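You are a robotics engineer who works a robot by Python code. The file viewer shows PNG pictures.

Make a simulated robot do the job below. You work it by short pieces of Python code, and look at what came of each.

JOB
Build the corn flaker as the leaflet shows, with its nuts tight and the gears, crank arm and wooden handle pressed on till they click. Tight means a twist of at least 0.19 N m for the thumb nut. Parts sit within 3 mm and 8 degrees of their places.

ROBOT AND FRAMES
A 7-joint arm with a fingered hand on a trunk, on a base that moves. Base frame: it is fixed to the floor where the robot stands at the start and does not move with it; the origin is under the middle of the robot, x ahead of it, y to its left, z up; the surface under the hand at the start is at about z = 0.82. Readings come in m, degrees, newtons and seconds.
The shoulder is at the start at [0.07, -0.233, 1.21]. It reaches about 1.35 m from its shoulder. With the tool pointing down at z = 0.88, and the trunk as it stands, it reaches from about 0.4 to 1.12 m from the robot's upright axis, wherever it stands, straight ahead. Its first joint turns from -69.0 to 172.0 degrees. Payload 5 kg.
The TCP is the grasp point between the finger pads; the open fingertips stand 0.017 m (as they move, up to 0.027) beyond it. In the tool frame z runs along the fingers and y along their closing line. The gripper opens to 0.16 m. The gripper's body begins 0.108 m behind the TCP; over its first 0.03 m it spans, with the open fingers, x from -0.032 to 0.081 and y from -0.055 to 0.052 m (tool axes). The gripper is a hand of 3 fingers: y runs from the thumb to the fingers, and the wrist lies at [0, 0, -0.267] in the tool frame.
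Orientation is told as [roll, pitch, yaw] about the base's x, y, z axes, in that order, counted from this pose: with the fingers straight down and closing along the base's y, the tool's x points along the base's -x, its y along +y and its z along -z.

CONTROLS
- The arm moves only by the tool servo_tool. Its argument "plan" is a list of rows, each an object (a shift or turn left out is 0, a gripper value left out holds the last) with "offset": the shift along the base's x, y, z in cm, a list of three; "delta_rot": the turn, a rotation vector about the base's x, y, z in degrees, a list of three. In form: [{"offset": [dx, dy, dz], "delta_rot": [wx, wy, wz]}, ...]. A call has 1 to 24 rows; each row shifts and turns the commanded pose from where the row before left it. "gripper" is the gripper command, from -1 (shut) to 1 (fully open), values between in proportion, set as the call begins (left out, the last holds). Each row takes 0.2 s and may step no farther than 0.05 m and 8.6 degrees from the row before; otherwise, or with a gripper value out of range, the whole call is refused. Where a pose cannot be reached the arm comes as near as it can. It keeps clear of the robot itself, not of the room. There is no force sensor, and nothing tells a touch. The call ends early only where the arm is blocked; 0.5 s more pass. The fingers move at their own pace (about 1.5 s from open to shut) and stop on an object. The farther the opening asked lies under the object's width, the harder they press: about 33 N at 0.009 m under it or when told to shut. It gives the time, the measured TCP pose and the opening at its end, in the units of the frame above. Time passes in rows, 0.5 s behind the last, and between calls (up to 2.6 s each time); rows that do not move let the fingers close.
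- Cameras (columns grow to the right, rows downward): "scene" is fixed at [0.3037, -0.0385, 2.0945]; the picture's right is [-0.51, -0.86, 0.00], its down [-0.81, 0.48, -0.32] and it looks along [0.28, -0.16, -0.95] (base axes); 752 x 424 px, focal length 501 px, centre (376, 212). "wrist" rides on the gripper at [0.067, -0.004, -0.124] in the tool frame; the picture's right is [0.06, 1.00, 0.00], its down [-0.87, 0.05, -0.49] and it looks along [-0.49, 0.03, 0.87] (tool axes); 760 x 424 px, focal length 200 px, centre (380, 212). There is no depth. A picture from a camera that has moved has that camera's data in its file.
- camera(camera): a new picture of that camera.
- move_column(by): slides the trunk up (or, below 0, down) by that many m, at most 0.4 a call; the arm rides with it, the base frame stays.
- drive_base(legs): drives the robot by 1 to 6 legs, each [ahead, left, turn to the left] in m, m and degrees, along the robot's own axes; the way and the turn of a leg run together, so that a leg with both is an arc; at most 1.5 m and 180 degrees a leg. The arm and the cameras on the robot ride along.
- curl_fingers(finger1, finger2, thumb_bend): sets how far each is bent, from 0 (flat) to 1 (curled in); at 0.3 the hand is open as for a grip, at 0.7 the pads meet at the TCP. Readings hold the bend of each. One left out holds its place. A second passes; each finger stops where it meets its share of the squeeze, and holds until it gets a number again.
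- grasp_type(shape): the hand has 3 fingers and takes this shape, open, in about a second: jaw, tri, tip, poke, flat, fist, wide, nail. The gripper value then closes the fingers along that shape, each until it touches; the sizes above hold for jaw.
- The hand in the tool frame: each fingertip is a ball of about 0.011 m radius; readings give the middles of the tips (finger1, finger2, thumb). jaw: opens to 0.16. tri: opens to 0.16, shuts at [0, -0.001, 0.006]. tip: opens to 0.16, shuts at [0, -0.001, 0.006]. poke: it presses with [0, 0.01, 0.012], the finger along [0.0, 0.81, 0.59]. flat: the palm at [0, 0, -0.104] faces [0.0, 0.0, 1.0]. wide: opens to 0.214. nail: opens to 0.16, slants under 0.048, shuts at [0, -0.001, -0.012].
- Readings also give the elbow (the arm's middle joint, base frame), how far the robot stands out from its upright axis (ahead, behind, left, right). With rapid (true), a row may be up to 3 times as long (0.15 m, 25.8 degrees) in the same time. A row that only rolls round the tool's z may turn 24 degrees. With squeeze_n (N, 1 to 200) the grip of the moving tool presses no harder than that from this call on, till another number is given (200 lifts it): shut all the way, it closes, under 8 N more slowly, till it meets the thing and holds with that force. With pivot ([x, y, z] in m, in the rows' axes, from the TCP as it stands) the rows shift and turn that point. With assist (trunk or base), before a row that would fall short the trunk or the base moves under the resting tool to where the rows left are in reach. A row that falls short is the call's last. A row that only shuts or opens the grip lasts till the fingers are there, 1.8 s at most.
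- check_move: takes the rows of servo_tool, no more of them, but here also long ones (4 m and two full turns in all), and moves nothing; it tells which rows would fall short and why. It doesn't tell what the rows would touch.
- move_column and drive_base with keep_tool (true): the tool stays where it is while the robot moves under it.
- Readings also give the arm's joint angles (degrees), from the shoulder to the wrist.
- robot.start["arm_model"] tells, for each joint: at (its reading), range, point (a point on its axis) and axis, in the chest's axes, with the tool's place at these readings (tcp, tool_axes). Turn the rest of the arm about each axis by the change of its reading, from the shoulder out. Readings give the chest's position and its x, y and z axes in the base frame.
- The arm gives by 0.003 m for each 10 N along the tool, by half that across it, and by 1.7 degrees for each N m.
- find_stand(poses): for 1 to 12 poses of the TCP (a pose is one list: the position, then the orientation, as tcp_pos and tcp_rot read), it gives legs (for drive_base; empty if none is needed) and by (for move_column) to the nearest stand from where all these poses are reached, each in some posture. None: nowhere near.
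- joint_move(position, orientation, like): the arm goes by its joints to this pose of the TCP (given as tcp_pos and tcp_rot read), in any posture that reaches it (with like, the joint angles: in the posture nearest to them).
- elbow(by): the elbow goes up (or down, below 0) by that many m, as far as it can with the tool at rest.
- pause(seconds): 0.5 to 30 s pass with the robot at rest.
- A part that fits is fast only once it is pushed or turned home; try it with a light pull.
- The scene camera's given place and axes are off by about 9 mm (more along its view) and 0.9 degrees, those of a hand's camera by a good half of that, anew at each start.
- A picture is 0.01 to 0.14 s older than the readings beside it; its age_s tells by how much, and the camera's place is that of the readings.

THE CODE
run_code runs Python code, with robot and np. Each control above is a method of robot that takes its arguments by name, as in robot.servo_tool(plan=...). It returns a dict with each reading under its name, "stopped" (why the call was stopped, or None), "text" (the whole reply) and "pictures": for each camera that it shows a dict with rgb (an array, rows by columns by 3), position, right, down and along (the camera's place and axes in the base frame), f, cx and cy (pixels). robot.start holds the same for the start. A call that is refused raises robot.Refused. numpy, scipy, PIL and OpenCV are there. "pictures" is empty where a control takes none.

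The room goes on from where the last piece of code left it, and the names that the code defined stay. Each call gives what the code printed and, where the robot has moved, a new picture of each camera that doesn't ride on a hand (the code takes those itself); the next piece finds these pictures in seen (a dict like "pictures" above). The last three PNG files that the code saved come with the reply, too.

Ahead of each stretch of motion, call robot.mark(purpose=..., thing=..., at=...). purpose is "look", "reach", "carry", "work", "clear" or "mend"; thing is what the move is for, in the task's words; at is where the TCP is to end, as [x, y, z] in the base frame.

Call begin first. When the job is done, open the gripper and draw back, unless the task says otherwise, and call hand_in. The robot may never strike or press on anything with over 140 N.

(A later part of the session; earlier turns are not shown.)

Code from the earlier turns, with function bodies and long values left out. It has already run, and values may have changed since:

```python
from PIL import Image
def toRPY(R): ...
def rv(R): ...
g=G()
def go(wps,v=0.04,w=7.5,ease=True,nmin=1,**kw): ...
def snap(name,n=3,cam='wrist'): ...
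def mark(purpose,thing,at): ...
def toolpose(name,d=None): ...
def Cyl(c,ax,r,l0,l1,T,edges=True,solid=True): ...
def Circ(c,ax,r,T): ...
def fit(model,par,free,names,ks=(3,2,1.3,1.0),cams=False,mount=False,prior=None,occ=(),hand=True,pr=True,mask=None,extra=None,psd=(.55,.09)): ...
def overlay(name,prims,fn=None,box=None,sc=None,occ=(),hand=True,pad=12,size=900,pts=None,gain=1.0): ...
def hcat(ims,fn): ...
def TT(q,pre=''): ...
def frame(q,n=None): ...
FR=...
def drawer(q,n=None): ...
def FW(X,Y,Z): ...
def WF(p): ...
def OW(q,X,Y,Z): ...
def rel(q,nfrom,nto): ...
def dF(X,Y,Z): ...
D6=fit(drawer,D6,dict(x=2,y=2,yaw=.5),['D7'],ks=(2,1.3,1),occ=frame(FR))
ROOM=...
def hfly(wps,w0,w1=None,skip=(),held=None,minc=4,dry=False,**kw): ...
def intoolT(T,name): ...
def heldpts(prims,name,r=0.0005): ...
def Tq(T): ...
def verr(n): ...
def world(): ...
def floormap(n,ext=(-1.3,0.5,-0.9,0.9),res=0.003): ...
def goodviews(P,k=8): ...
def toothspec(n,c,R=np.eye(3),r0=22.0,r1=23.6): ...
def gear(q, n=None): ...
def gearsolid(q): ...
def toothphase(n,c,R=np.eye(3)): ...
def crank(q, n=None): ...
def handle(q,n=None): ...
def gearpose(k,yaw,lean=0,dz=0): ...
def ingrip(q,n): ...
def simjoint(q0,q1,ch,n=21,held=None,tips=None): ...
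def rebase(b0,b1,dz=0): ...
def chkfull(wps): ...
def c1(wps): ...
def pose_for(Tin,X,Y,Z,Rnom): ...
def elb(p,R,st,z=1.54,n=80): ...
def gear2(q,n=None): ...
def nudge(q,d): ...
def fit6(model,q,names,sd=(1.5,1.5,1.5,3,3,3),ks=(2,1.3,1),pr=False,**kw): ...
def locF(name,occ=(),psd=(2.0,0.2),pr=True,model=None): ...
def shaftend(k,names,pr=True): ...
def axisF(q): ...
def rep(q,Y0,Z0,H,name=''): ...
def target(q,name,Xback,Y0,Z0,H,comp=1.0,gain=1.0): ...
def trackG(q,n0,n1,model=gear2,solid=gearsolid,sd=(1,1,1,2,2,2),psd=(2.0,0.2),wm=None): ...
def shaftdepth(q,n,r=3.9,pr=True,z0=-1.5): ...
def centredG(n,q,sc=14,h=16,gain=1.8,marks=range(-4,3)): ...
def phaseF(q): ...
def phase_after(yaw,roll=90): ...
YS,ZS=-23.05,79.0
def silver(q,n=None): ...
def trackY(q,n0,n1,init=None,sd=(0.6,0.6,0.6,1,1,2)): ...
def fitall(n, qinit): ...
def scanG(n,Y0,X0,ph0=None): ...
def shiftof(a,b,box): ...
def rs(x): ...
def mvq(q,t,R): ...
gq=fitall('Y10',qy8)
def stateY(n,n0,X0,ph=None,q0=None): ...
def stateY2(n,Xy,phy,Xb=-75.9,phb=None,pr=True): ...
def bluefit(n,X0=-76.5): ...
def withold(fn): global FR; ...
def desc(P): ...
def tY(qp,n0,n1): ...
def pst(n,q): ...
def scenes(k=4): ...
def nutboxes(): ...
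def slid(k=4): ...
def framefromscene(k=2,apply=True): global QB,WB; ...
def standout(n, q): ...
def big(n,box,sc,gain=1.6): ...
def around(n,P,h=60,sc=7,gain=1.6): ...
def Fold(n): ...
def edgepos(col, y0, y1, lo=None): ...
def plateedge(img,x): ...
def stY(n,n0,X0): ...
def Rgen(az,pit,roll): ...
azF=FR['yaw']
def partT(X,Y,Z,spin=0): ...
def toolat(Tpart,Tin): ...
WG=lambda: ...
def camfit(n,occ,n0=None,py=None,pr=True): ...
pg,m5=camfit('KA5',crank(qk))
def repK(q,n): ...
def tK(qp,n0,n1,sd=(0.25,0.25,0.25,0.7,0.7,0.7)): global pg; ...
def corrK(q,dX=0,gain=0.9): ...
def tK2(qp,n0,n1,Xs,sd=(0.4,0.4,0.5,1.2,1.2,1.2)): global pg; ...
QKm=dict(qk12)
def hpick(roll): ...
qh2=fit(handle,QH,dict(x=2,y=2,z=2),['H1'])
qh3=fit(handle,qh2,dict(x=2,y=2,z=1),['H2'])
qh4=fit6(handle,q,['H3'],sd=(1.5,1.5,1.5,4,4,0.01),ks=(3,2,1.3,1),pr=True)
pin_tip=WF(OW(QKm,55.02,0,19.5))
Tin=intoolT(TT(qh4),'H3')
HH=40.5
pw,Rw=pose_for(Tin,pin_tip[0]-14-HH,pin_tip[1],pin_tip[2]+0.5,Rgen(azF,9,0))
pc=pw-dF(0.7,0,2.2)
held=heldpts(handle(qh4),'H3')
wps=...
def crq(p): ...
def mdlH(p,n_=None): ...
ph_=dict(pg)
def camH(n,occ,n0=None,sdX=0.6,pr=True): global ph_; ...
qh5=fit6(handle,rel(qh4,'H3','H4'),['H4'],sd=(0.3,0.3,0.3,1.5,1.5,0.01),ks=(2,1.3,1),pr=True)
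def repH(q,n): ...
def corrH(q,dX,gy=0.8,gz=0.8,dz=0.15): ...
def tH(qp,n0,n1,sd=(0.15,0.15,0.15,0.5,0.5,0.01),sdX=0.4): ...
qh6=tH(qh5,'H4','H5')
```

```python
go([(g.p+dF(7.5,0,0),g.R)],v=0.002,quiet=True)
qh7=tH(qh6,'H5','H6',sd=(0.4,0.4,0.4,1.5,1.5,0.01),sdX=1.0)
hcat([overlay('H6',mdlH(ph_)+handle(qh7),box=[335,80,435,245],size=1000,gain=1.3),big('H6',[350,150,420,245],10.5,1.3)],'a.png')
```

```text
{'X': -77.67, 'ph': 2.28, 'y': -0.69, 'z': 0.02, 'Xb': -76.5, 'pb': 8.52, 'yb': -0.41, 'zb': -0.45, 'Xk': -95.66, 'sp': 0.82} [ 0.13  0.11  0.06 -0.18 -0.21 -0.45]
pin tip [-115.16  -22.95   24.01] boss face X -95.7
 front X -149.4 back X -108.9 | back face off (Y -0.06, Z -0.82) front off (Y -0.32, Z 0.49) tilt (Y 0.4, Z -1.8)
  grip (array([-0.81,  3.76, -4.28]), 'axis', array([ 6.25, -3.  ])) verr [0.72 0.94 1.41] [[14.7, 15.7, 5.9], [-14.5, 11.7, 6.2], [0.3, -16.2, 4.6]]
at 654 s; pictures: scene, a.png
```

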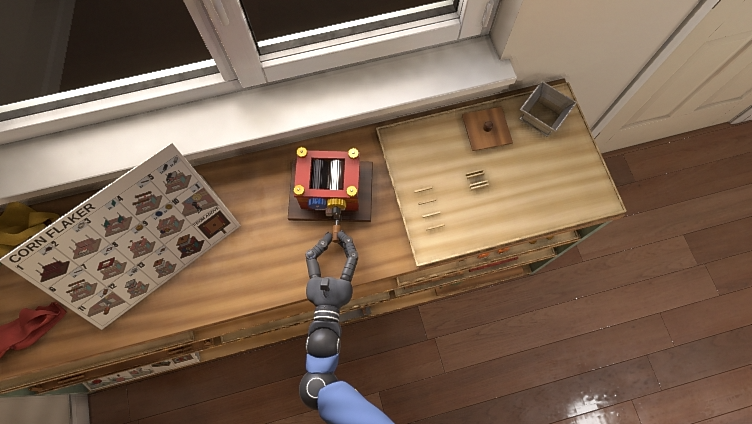

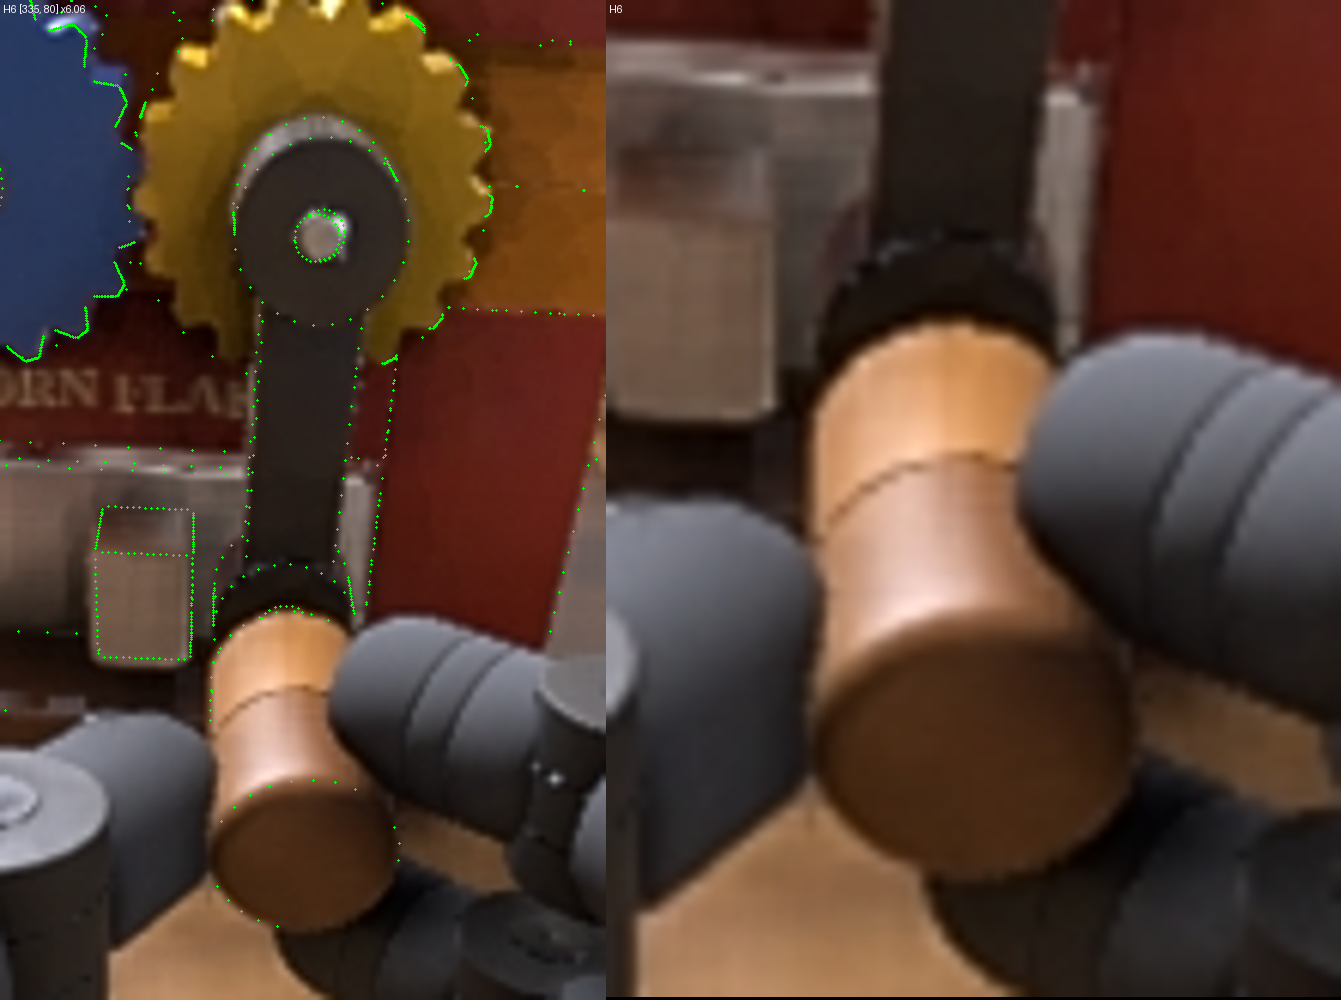

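```python
mark('work','wooden handle',g.p+dF(20,0,0))
go([(g.p+dF(11.0,-0.6,0.2),g.R)],v=0.004,quiet=True)
qh8=tH(rel(qh6,'H5','H6'),'H6','H7',sd=(0.1,0.1,0.1,0.2,0.2,0.01),sdX=1.0)
c,a=axisF(qh8); bk=c+a*HH; v=verr('H7')[0]
if v[0]>-1.2 and bk[0]>-100:
    go([(g.p+dF(-93.3-bk[0]+4.8,0,0),g.R)],v=0.003,quiet=True)
    ph_['Xk']=-93.5; ph_['X']=-76.5
    qh9=tH(qh8,'H7','H8',sd=(0.3,0.3,0.5,0.5,0.5,0.01),sdX=1.0)
    hcat([overlay('H8',mdlH(ph_)+handle(qh9),box=[325,70,445,245],size=1000,gain=1.3),big('H7',[350,150,420,245],10.5,2),big('H8',[350,150,420,245],10.5,2)],'a.png')
```

```text
{'X': -76.91, 'ph': 2.59, 'y': -0.55, 'z': 0.1, 'Xb': -76.44, 'pb': 8.57, 'yb': -0.46, 'zb': -0.43, 'Xk': -94.9, 'sp': 0.17} [-0.26 -0.57  1.23 -0.19 -0.19 -0.33]
pin tip [-114.4   -23.43   24.08] boss face X -94.9
 front X -141.8 back X -101.3 | back face off (Y -0.10, Z -0.46) front off (Y -0.44, Z 0.13) tilt (Y 0.5, Z -0.8)
  grip (array([-1.11,  3.78, -4.49]), 'axis', array([ 7.3, -3. ])) verr [-2.51  0.95  1.19] [[14.7, 15.7, 5.9], [-14.5, 11.7, 6.2], [0.3, -16.2, 4.6]]
at 655 s; pictures: scene
```

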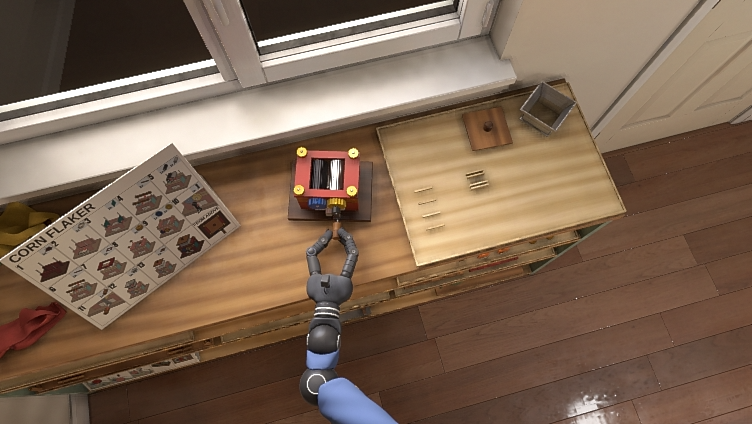

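```python
for n in ['H4','H5','H6','H7']:
    p=g.pics[n]; cp,cR=p['cmd']
    print(n,'meas-cmd',(TT(FR)[1].T@(p['tcp']-cp)*1000).round(2),(TT(FR)[1].T@rv(p['R']@cR.T)).round(2),'tool',WF(toolpose(n)[0]).round(1))
hcat([overlay('H7',mdlH(ph_)+handle(qh8),box=[325,70,445,245],size=1000,gain=1.3),big('H6',[355,160,415,245],11,2.4),big('H7',[355,160,415,245],11,2.4)],'a.png')
fs,S_=scenes(3)
hcat([Image.fromarray(np.clip(s*1.5,0,255).astype(np.uint8)).crop([315,190,360,250]).resize((630,840),Image.BICUBIC) for s in S_],'b.png')
# seam position
for n,q in [('H2',qh3),('H1',qh2)]:
    r=fit(lambda p,n:[Circ([0,0,-p['s']],2,10.6,TT(q))],dict(s=19),dict(s=3),[n],ks=(3,2,1.3,1),occ=[Cyl([0,0,0],2,10.3,-40,0,TT(q))])
```

```text
H4 meas-cmd [ 0.08 -0.87 -0.02] [0.39 0.06 0.34] tool [-164.5  -19.4   24.5]
H5 meas-cmd [0.35 0.16 0.9 ] [0.37 0.06 0.24] tool [-152.2  -20.4   25.1]
H6 meas-cmd [-0.12 -0.49  0.6 ] [0.38 0.16 0.44] tool [-144.8  -19.7   24.7]
H7 meas-cmd [-4.13  1.21  0.  ] [0.38 0.16 0.44] tool [-137.1  -20.3   24.7]
s=19.58(0.25)
H2:n13/0.28
s=19.13(0.41)
H1:n12/0.45
at 655 s; pictures: b.png
```

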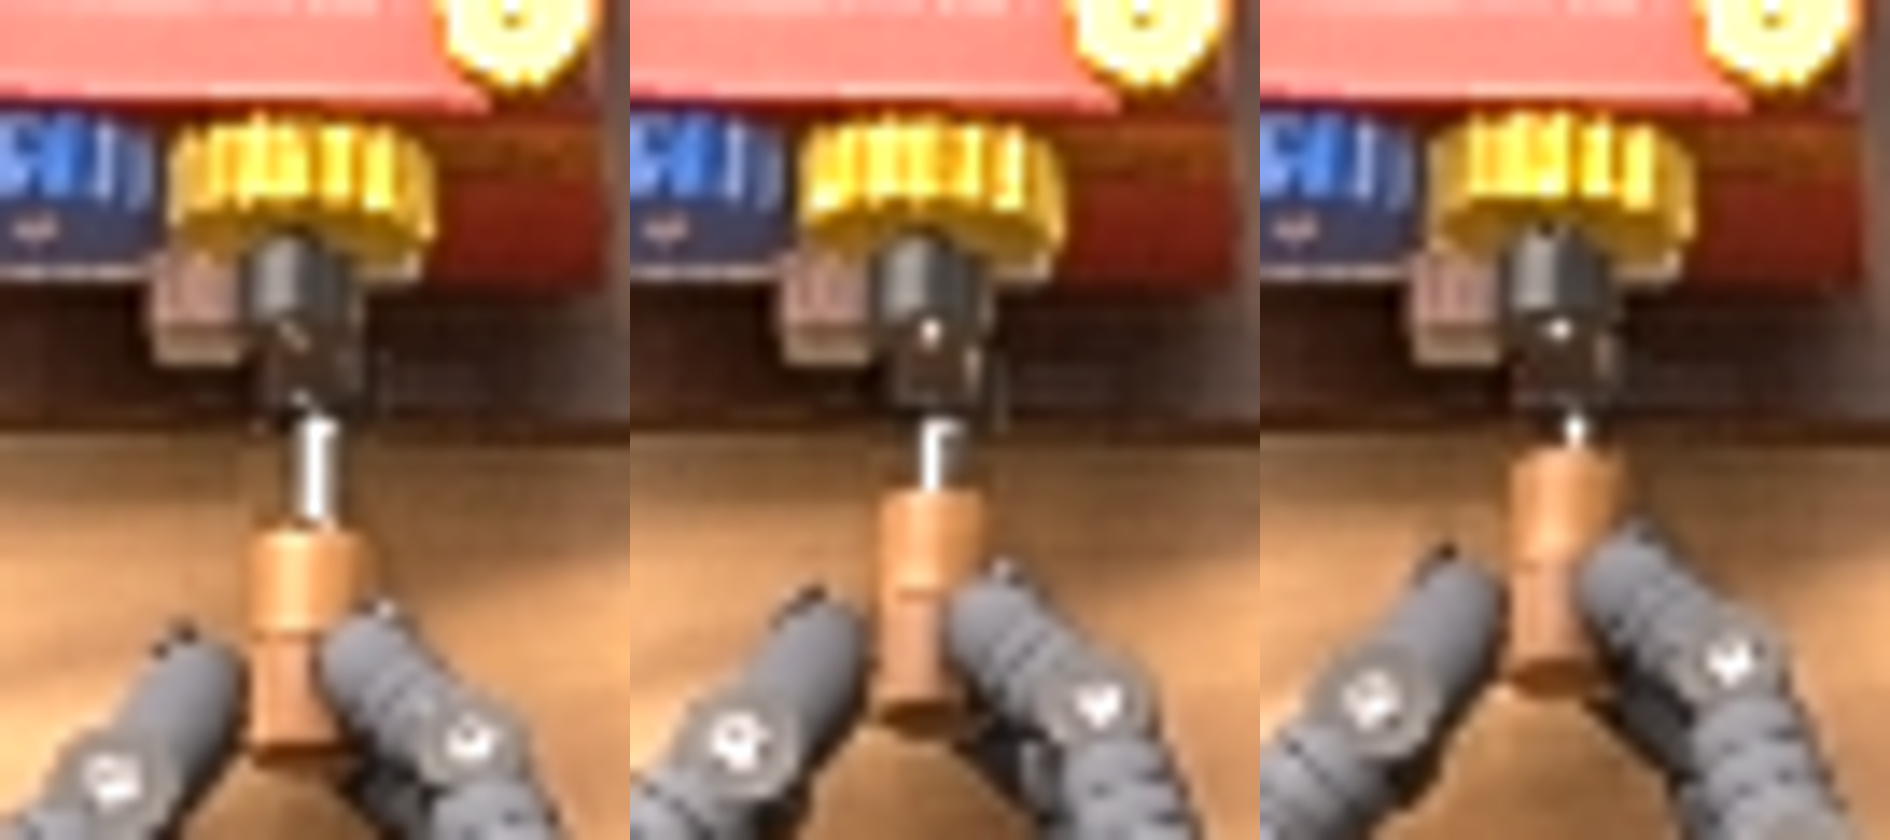

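```python
hcat([big(n,[358,160,412,240],11,2.0) for n in ['H5','H6','H7']],'c.png')
overlay('H7',mdlH(ph_)+handle(qh8),'o.png',box=[325,70,445,245],size=1200,gain=1.8)
for n in ['H6','H7']:
    A=g.pics['H5']['rgb'].astype(np.float32); B=g.pics[n]['rgb'].astype(np.float32)
    print(n,'mouth',shiftof(A,B,[372,182,390,190]),'seam',shiftof(A,B,[371,190,389,201]),'end',shiftof(A,B,[368,215,400,236]),'finger',shiftof(A,B,[405,180,440,210]))
qk_=fit6(crank,crq(ph_),['H7'],sd=(0.5,0.5,1,2,2,1),occ=handle(qh8)); print(rep(qk_,YS,ZS,13.4), WF(OW(qk_,55,0,0)))
```

```text
H6 mouth [-0.16  0.74] seam [-0.39  0.34] end [-0.08 -0.1 ] finger [-0.06  0.02]
H7 mouth [-0.25  1.75] seam [-0.28  0.78] end [-0.13  0.39] finger [-0.02  0.04]
 front X -95.2 back X -81.8 | back face off (Y -0.61, Z 0.19) front off (Y -0.46, Z 0.13) tilt (Y -0.6, Z 0.3)
(array([-81.75286307, -23.65692771,  79.1865538 ]), array([ 0.99993164, -0.01076935,  0.00455344])) [-94.89950845 -23.32820008  24.12642618]
at 655 s; pictures: c.png, o.png
```

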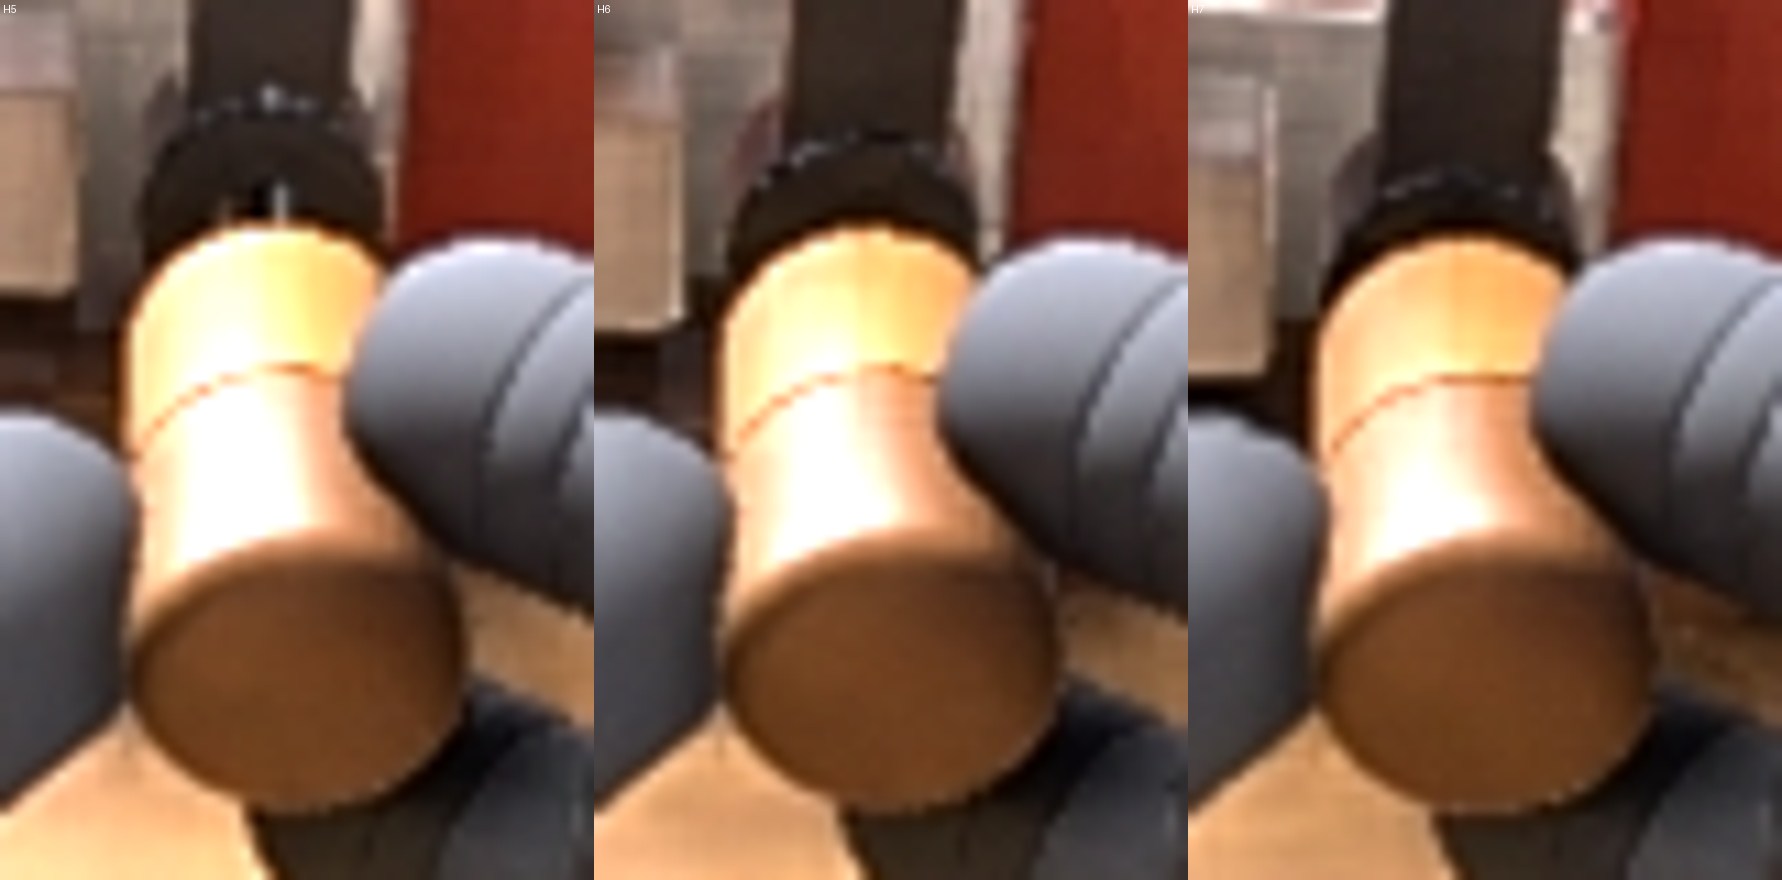

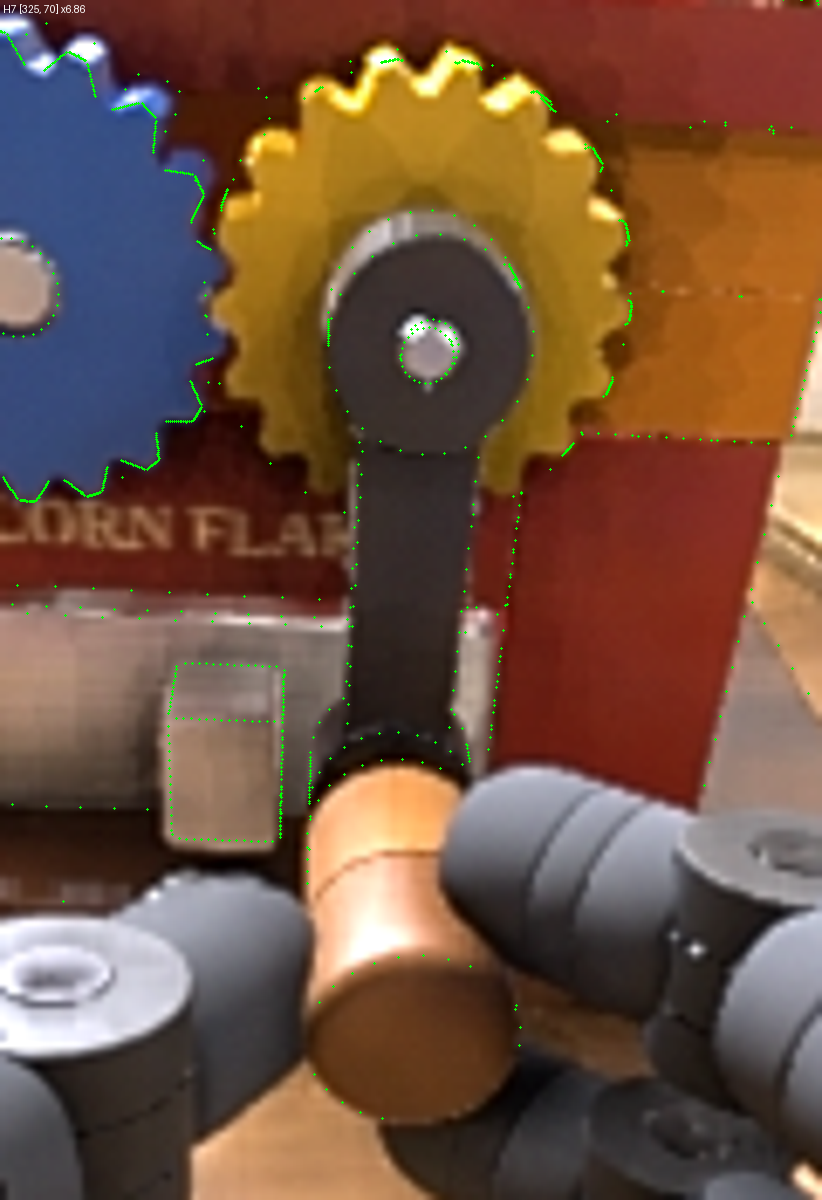

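```python
a=big('L3',[120,20,240,140],8,1.8).rotate(180); b=big('L3',[540,60,680,180],8,1.8).rotate(180)
hcat([a,b],'a.png')
a=big('L3',[135,25,195,85],16,2.6).rotate(180); b=big('L3',[270,40,330,110],14,2.6).rotate(180)
hcat([a,b],'b.png')
```

```text
at 655 s; pictures: b.png
```

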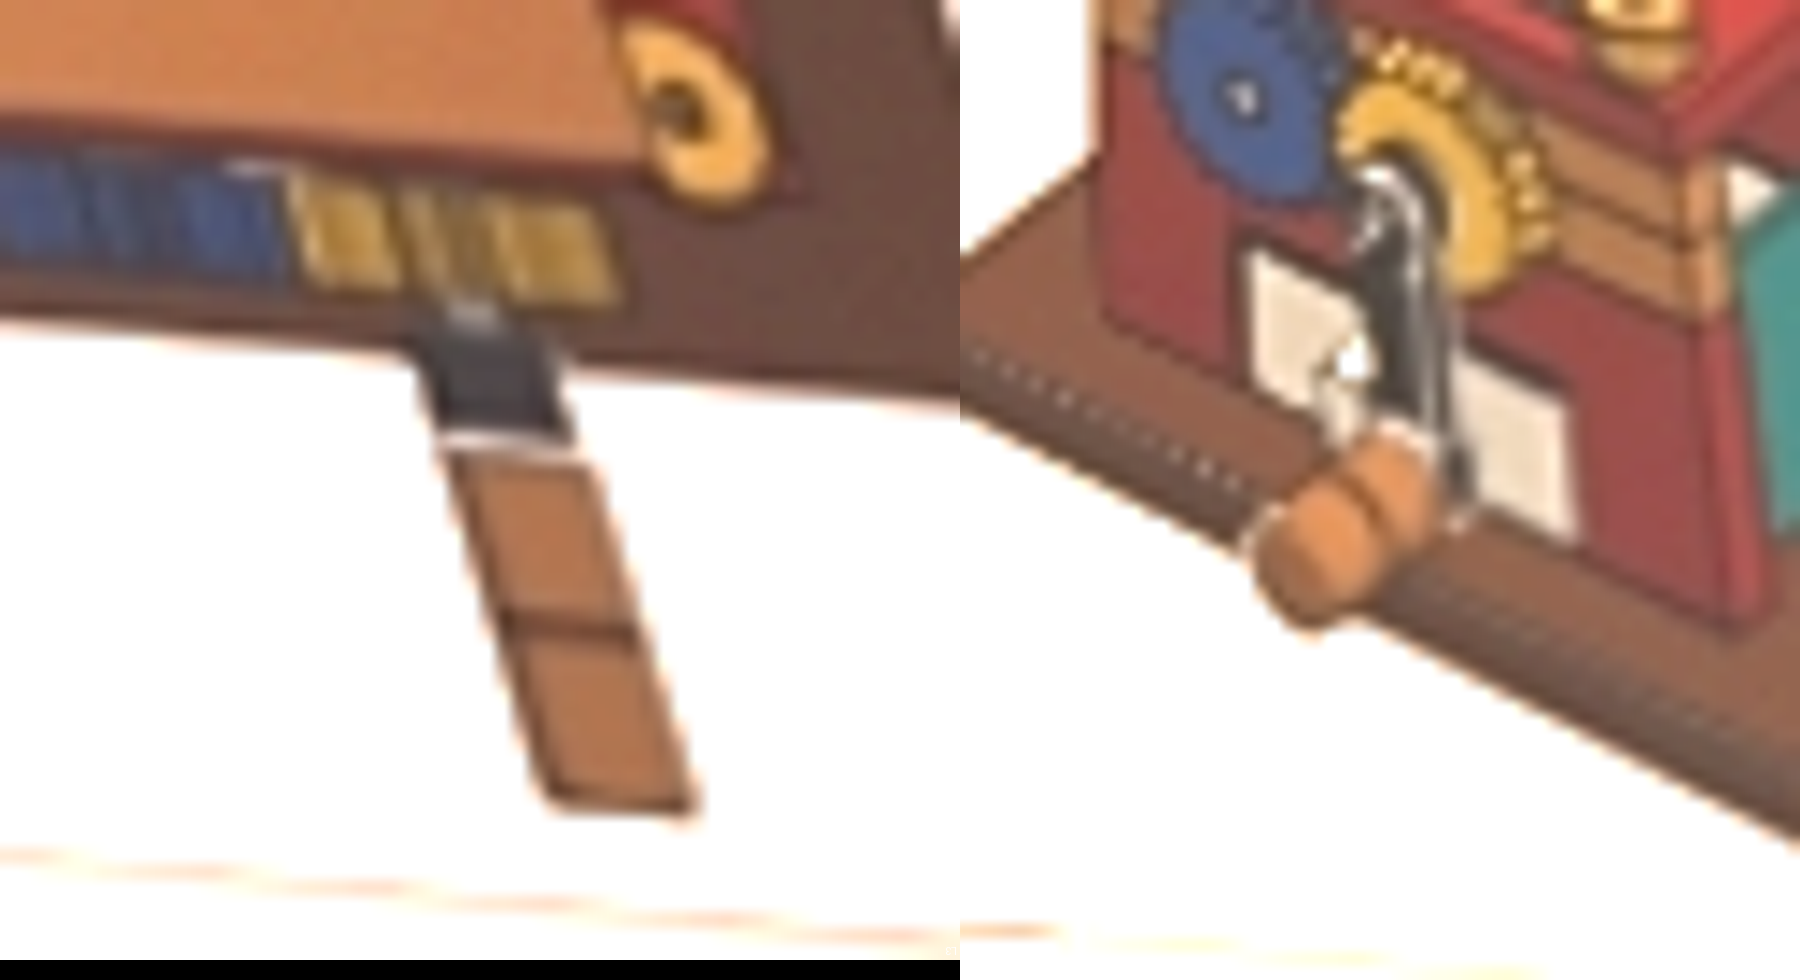

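```python
go([(g.p+dF(1.5,0,-0.8),g.R)],v=0.001,quiet=True)
qh9=tH(qh8,'H7','H8',sd=(0.2,0.2,0.3,0.4,0.4,0.01),sdX=1.0)
p=g.pics['H8']; print('meas-cmd',(TT(FR)[1].T@(p['tcp']-p['cmd'][0])*1000).round(2),WF(toolpose('H8')[0]).round(1))
hcat([big(n,[358,160,412,240],11,2.0) for n in ['H5','H7','H8']],'c.png')
```

```text
{'X': -77.34, 'ph': 3.22, 'y': -0.7, 'z': -0.17, 'Xb': -77.06, 'pb': 8.77, 'yb': -0.44, 'zb': -0.56, 'Xk': -96.52, 'sp': -0.27} [ 0.03  0.41 -1.81 -0.94 -1.63 -0.47]
pin tip [-116.02  -24.01   23.81] boss face X -96.5
 front X -138.5 back X -98.0 | back face off (Y -0.51, Z -1.77) front off (Y -0.81, Z -2.09) tilt (Y 0.4, Z 0.5)
  grip (array([-1.09,  3.8 , -4.39]), 'axis', array([ 6.92, -3.01])) verr [-0.78  0.02 -0.36] [[14.7, 15.7, 5.9], [-14.5, 11.7, 6.2], [0.3, -16.2, 4.6]]
meas-cmd [-1.14 -0.45  1.2 ] [-133.8  -21.2   22.3]
at 655 s; pictures: scene, c.png
```

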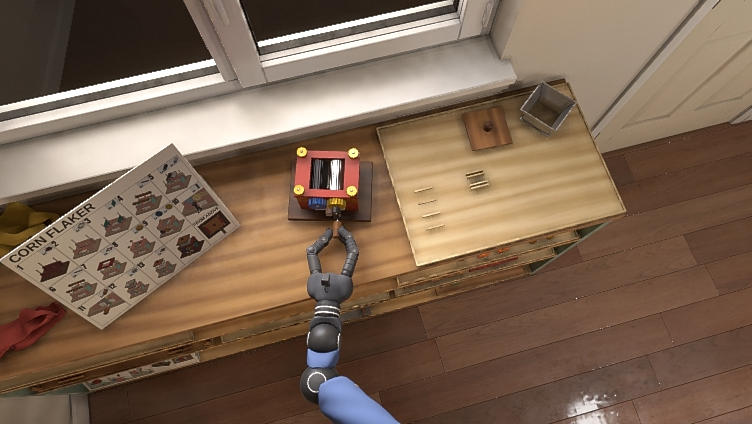

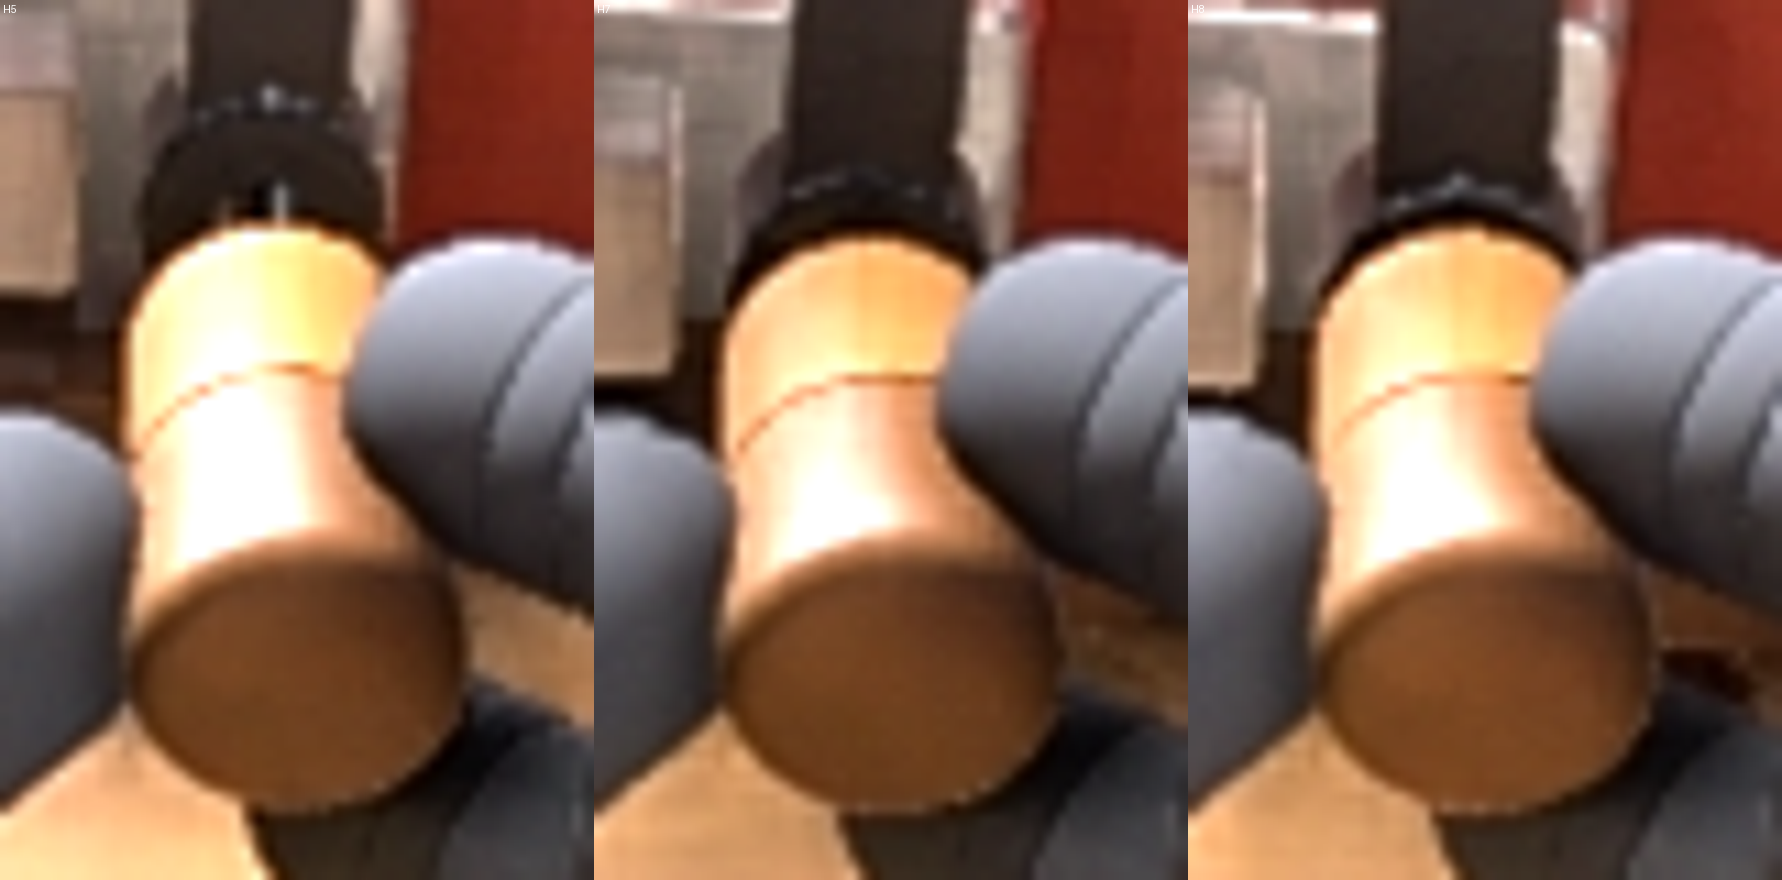

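```python
ph0=dict(X=-76.9,ph=2.9,y=-0.5,z=-0.1,Xb=-76.5,pb=8.55,yb=-0.42,zb=-0.4,Xk=-94.6,sp=0)
def camH(n,occ,n0=None,sdX=0.6,pr=True):
    global ph_
    g.dp[n]=np.array([0.3,0,0.7,-0.17,-0.18,-0.42])
    gp=[k for k in g.placed if k not in ('GB','GY')]
    def mdl(p,n_):
        P=frame(FR)+drawer(D6)
        for k in gp: P=P+ROOM[k]
        return P+gear(gq(dict(X=p['Xb'],ph=p['pb'],y=p['yb'],z=p['zb']),-YS))+gear(gq(dict(X=p['X'],ph=p['ph'],y=p['y'],z=p['z']),YS))+crank(crq(p))
    ex=lambda q,m,D: (D[n][3:]-[-0.17,-0.15,-0.42])/0.08
    p=fit(mdl,ph0,dict(sp=1),[n],ks=(3,2),cams=True,occ=occ,psd=(2.0,0.6),pr=False,extra=ex)
    p=fit(mdl,p,dict(X=sdX,Xk=sdX,sp=1,ph=3,y=0.2,z=0.2,Xb=0.5,pb=3,yb=0.2,zb=0.2),[n],ks=(2,1.3,1),cams=True,occ=occ,psd=(2.0,0.6),pr=pr,extra=ex)
    ph_=p; return p
def reH(n,q0=None,n0='H5'):
    q0=q0 or qh6
    camH(n,handle(rel(q0,n0,n)),sdX=1.0,pr=False); q=fit6(handle,rel(q0,n0,n),[n],sd=(0.3,0.3,0.4,0.7,0.7,0.01),ks=(2,1.3,1))
    p=g.pics[n]; print(n,{k:round(float(ph_[k]),2) for k in ('X','Xk','sp','z')},g.dp[n].round(2),'meas-cmd',(TT(FR)[1].T@(p['tcp']-p['cmd'][0])*1000).round(2),'tool',WF(toolpose(n)[0]).round(1)); repH(q,n)
    print('  gap %.1f'%(ph_['Xk']-(axisF(q)[0]+axisF(q)[1]*HH)[0])); return q
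for n in ['H6','H7','H8']: q=reH(n)
go([(g.p+dF(3.6,0,0),g.R)],v=0.0015,quiet=True)
snap('H9'); qh10=reH('H9')
hcat([big(n,[358,160,412,240],11,2.0) for n in ['H7','H8','H9']],'c.png')
```

```text
code292:9: UserWarning: Gimbal lock detected. Setting third angle to zero since it is not possible to uniquely determine all angles.
  return P+gear(gq(dict(X=p['Xb'],ph=p['pb'],y=p['yb'],z=p['zb']),-YS))+gear(gq(dict(X=p['X'],ph=p['ph'],y=p['y'],z=p['z']),YS))+crank(crq(p))
H6 {'X': -77.42, 'Xk': -94.9, 'sp': 0.73, 'z': -0.18} [ 0.09 -0.02  0.07 -0.17 -0.2  -0.42] meas-cmd [-0.12 -0.49  0.6 ] tool [-144.8  -19.8   24.7]
pin tip [-114.4   -23.14   23.81] boss face X -94.9
 front X -149.3 back X -108.9 | back face off (Y 0.02, Z -0.50) front off (Y -0.29, Z 0.51) tilt (Y 0.4, Z -1.4)
  grip (array([-1.  ,  3.79, -4.26]), 'axis', array([ 6.67, -3.04])) verr [0.75 0.81 1.42] [[14.7, 15.7, 5.9], [-14.5, 11.7, 6.2], [0.3, -16.2, 4.6]]
  gap 14.0
H7 {'X': -76.71, 'Xk': -94.07, 'sp': -0.05, 'z': -0.17} [-0.24 -0.5   1.27 -0.18 -0.17 -0.4 ] meas-cmd [-4.13  1.21  0.  ] tool [-137.1  -20.2   24.7]
pin tip [-113.57  -23.55   23.81] boss face X -94.1
 front X -141.8 back X -101.3 | back face off (Y -0.02, Z -1.29) front off (Y -0.27, Z 0.35) tilt (Y 0.4, Z -2.3)
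  grip (array([-1.18,  3.8 , -4.38]), 'axis', array([ 5.85, -2.92])) verr [-2.53  1.02  1.22] [[14.7, 15.7, 5.9], [-14.5, 11.7, 6.2], [0.3, -16.2, 4.6]]
  gap 7.2
H8 {'X': -77.06, 'Xk': -94.63, 'sp': -0.65, 'z': 0.0} [ 0.06  0.46  0.05 -0.1  -0.15 -0.47] meas-cmd [-1.14 -0.45  1.2 ] tool [-133.8  -21.2   24.2]
pin tip [-114.13  -24.13   23.99] boss face X -94.6
 front X -138.5 back X -98.0 | back face off (Y -0.29, Z -1.24) front off (Y -0.66, Z -0.22) tilt (Y 0.5, Z -1.4)
  grip (array([-1.05,  3.83, -4.37]), 'axis', array([ 6.73, -3.11])) verr [-0.78  0.09  1.5 ] [[14.7, 15.7, 5.9], [-14.5, 11.7, 6.2], [0.3, -16.2, 4.6]]
  gap 3.4
H9 {'X': -76.8, 'Xk': -94.15, 'sp': -0.58, 'z': -0.11} [ 0.43  0.16 -0.14 -0.19 -0.16 -0.44] meas-cmd [-3.55 -0.29  0.7 ] tool [-131.9  -21.2   24. ]
pin tip [-113.65  -24.04   23.87] boss face X -94.1
 front X -136.7 back X -96.2 | back face off (Y -0.37, Z -1.39) front off (Y -0.69, Z -0.42) tilt (Y 0.5, Z -1.4)
  grip (array([-1.15,  3.79, -4.5 ]), 'axis', array([ 6.79, -3.  ])) verr [-2.42  0.09  1.27] [[14.7, 15.7, 5.9], [-14.5, 11.7, 6.2], [0.3, -16.2, 4.6]]
  gap 2.0
at 656 s; pictures: scene, c.png
```

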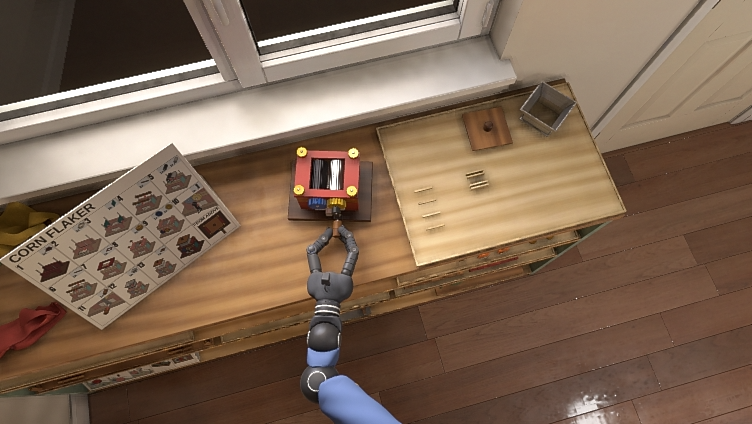

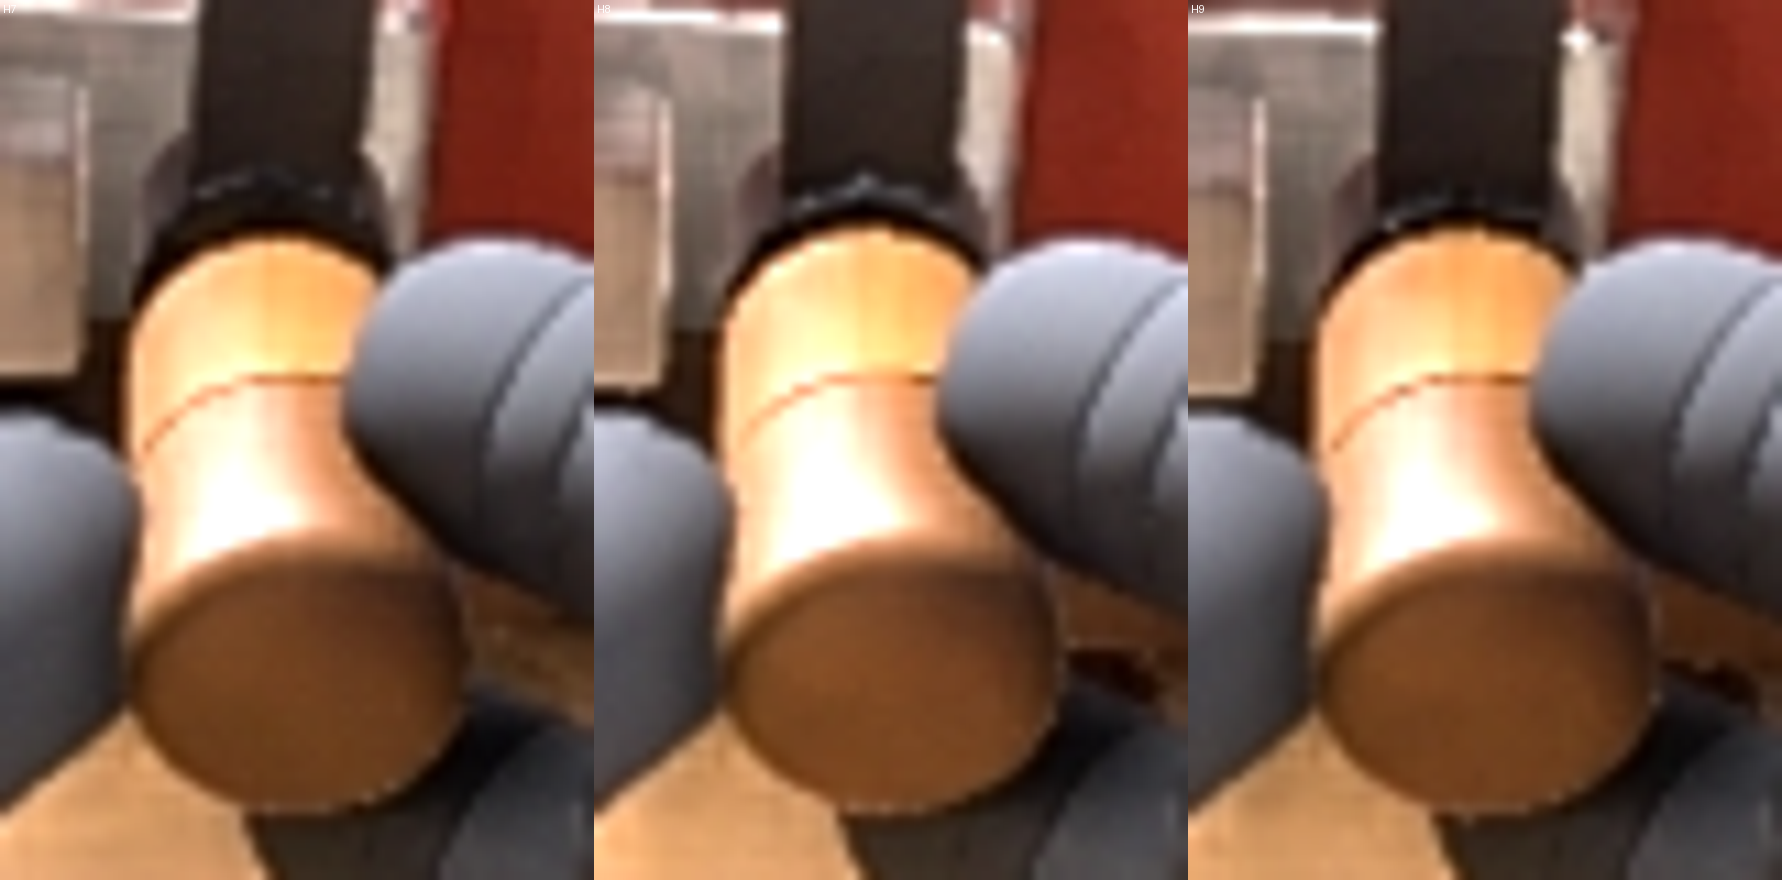

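```python
go([(g.p+dF(2.0,0,0),g.R)],v=0.001,quiet=True)
snap('H10'); qh11=reH('H10')
hcat([big(n,[358,160,412,240],11,2.0) for n in ['H8','H9','H10']],'c.png')
```

```text
H10 {'X': -77.19, 'Xk': -95.36, 'sp': -0.57, 'z': -0.09} [-0.52 -0.24  1.24 -0.13 -0.21 -0.4 ] meas-cmd [-2.01  0.29 -1.4 ] tool [-129.9  -21.    23.5]
pin tip [-114.86  -23.98   23.89] boss face X -95.4
 front X -134.6 back X -94.1 | back face off (Y -0.32, Z -1.76) front off (Y -0.60, Z -0.91) tilt (Y 0.4, Z -1.2)
  grip (array([-1.13,  3.79, -4.49]), 'axis', array([ 6.85, -3.01])) verr [-2.4   0.24  0.78] [[14.7, 15.7, 5.9], [-14.5, 11.7, 6.2], [0.3, -16.2, 4.6]]
  gap -1.2
at 656 s; pictures: scene, c.png
```

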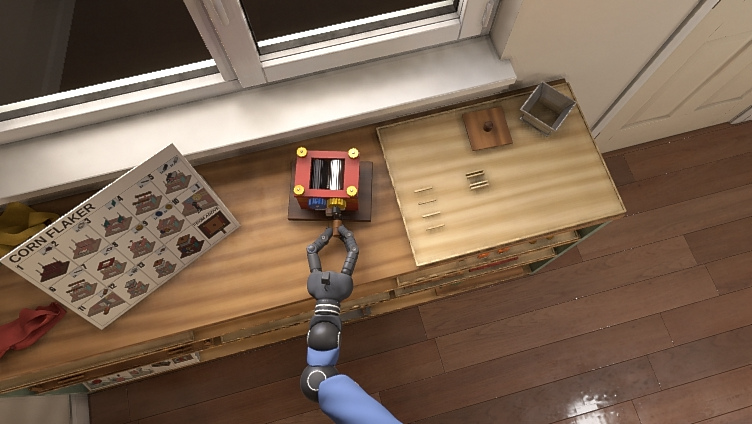

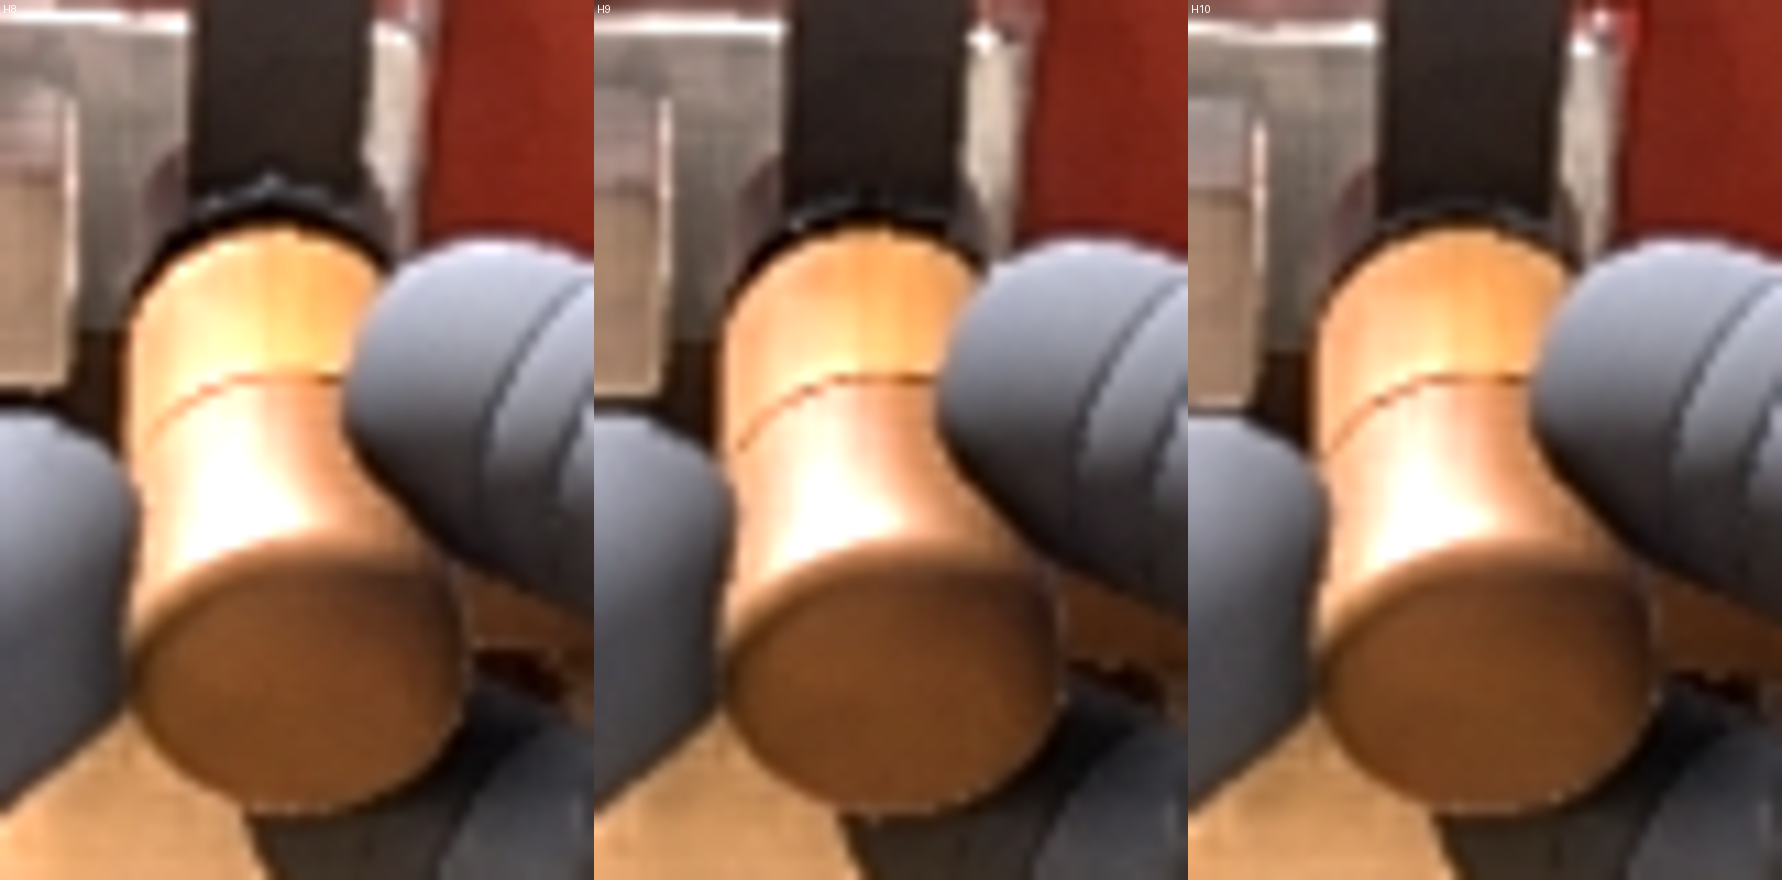

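```python
go([(g.p+dF(2.5,0,0.3),g.R)],v=0.001,quiet=True)
snap('H11'); qh12=reH('H11')
hcat([big(n,[362,165,404,200],14,2.6) for n in ['H9','H10','H11']],'c.png')
fs,S_=scenes(3)
hcat([Image.fromarray(np.clip(s*1.5,0,255).astype(np.uint8)).crop([315,190,360,250]).resize((630,840),Image.BICUBIC) for s in S_[1:]+[np.array(robot.camera(camera='scene')['pictures']['scene']['rgb']).astype(np.float32)]],'b.png')
```

```text
H11 {'X': -76.8, 'Xk': -94.05, 'sp': -0.65, 'z': -0.19} [ 0.58 -0.94  0.13 -0.12 -0.19 -0.44] meas-cmd [-3.86  0.94 -0.6 ] tool [-127.8  -20.6   23.3]
pin tip [-113.55  -24.06   23.8 ] boss face X -94.0
 front X -132.8 back X -92.3 | back face off (Y 0.21, Z -1.41) front off (Y -0.15, Z -1.14) tilt (Y 0.5, Z -0.4)
  grip (array([-1.27,  3.87, -4.73]), 'axis', array([ 7.69, -3.08])) verr [-2.8   0.68  0.27] [[15.6, 15.9, 4.8], [-14.5, 11.7, 6.2], [0.3, -16.2, 4.6]]
  gap -1.7
at 658 s; pictures: scene, c.png, b.png
```

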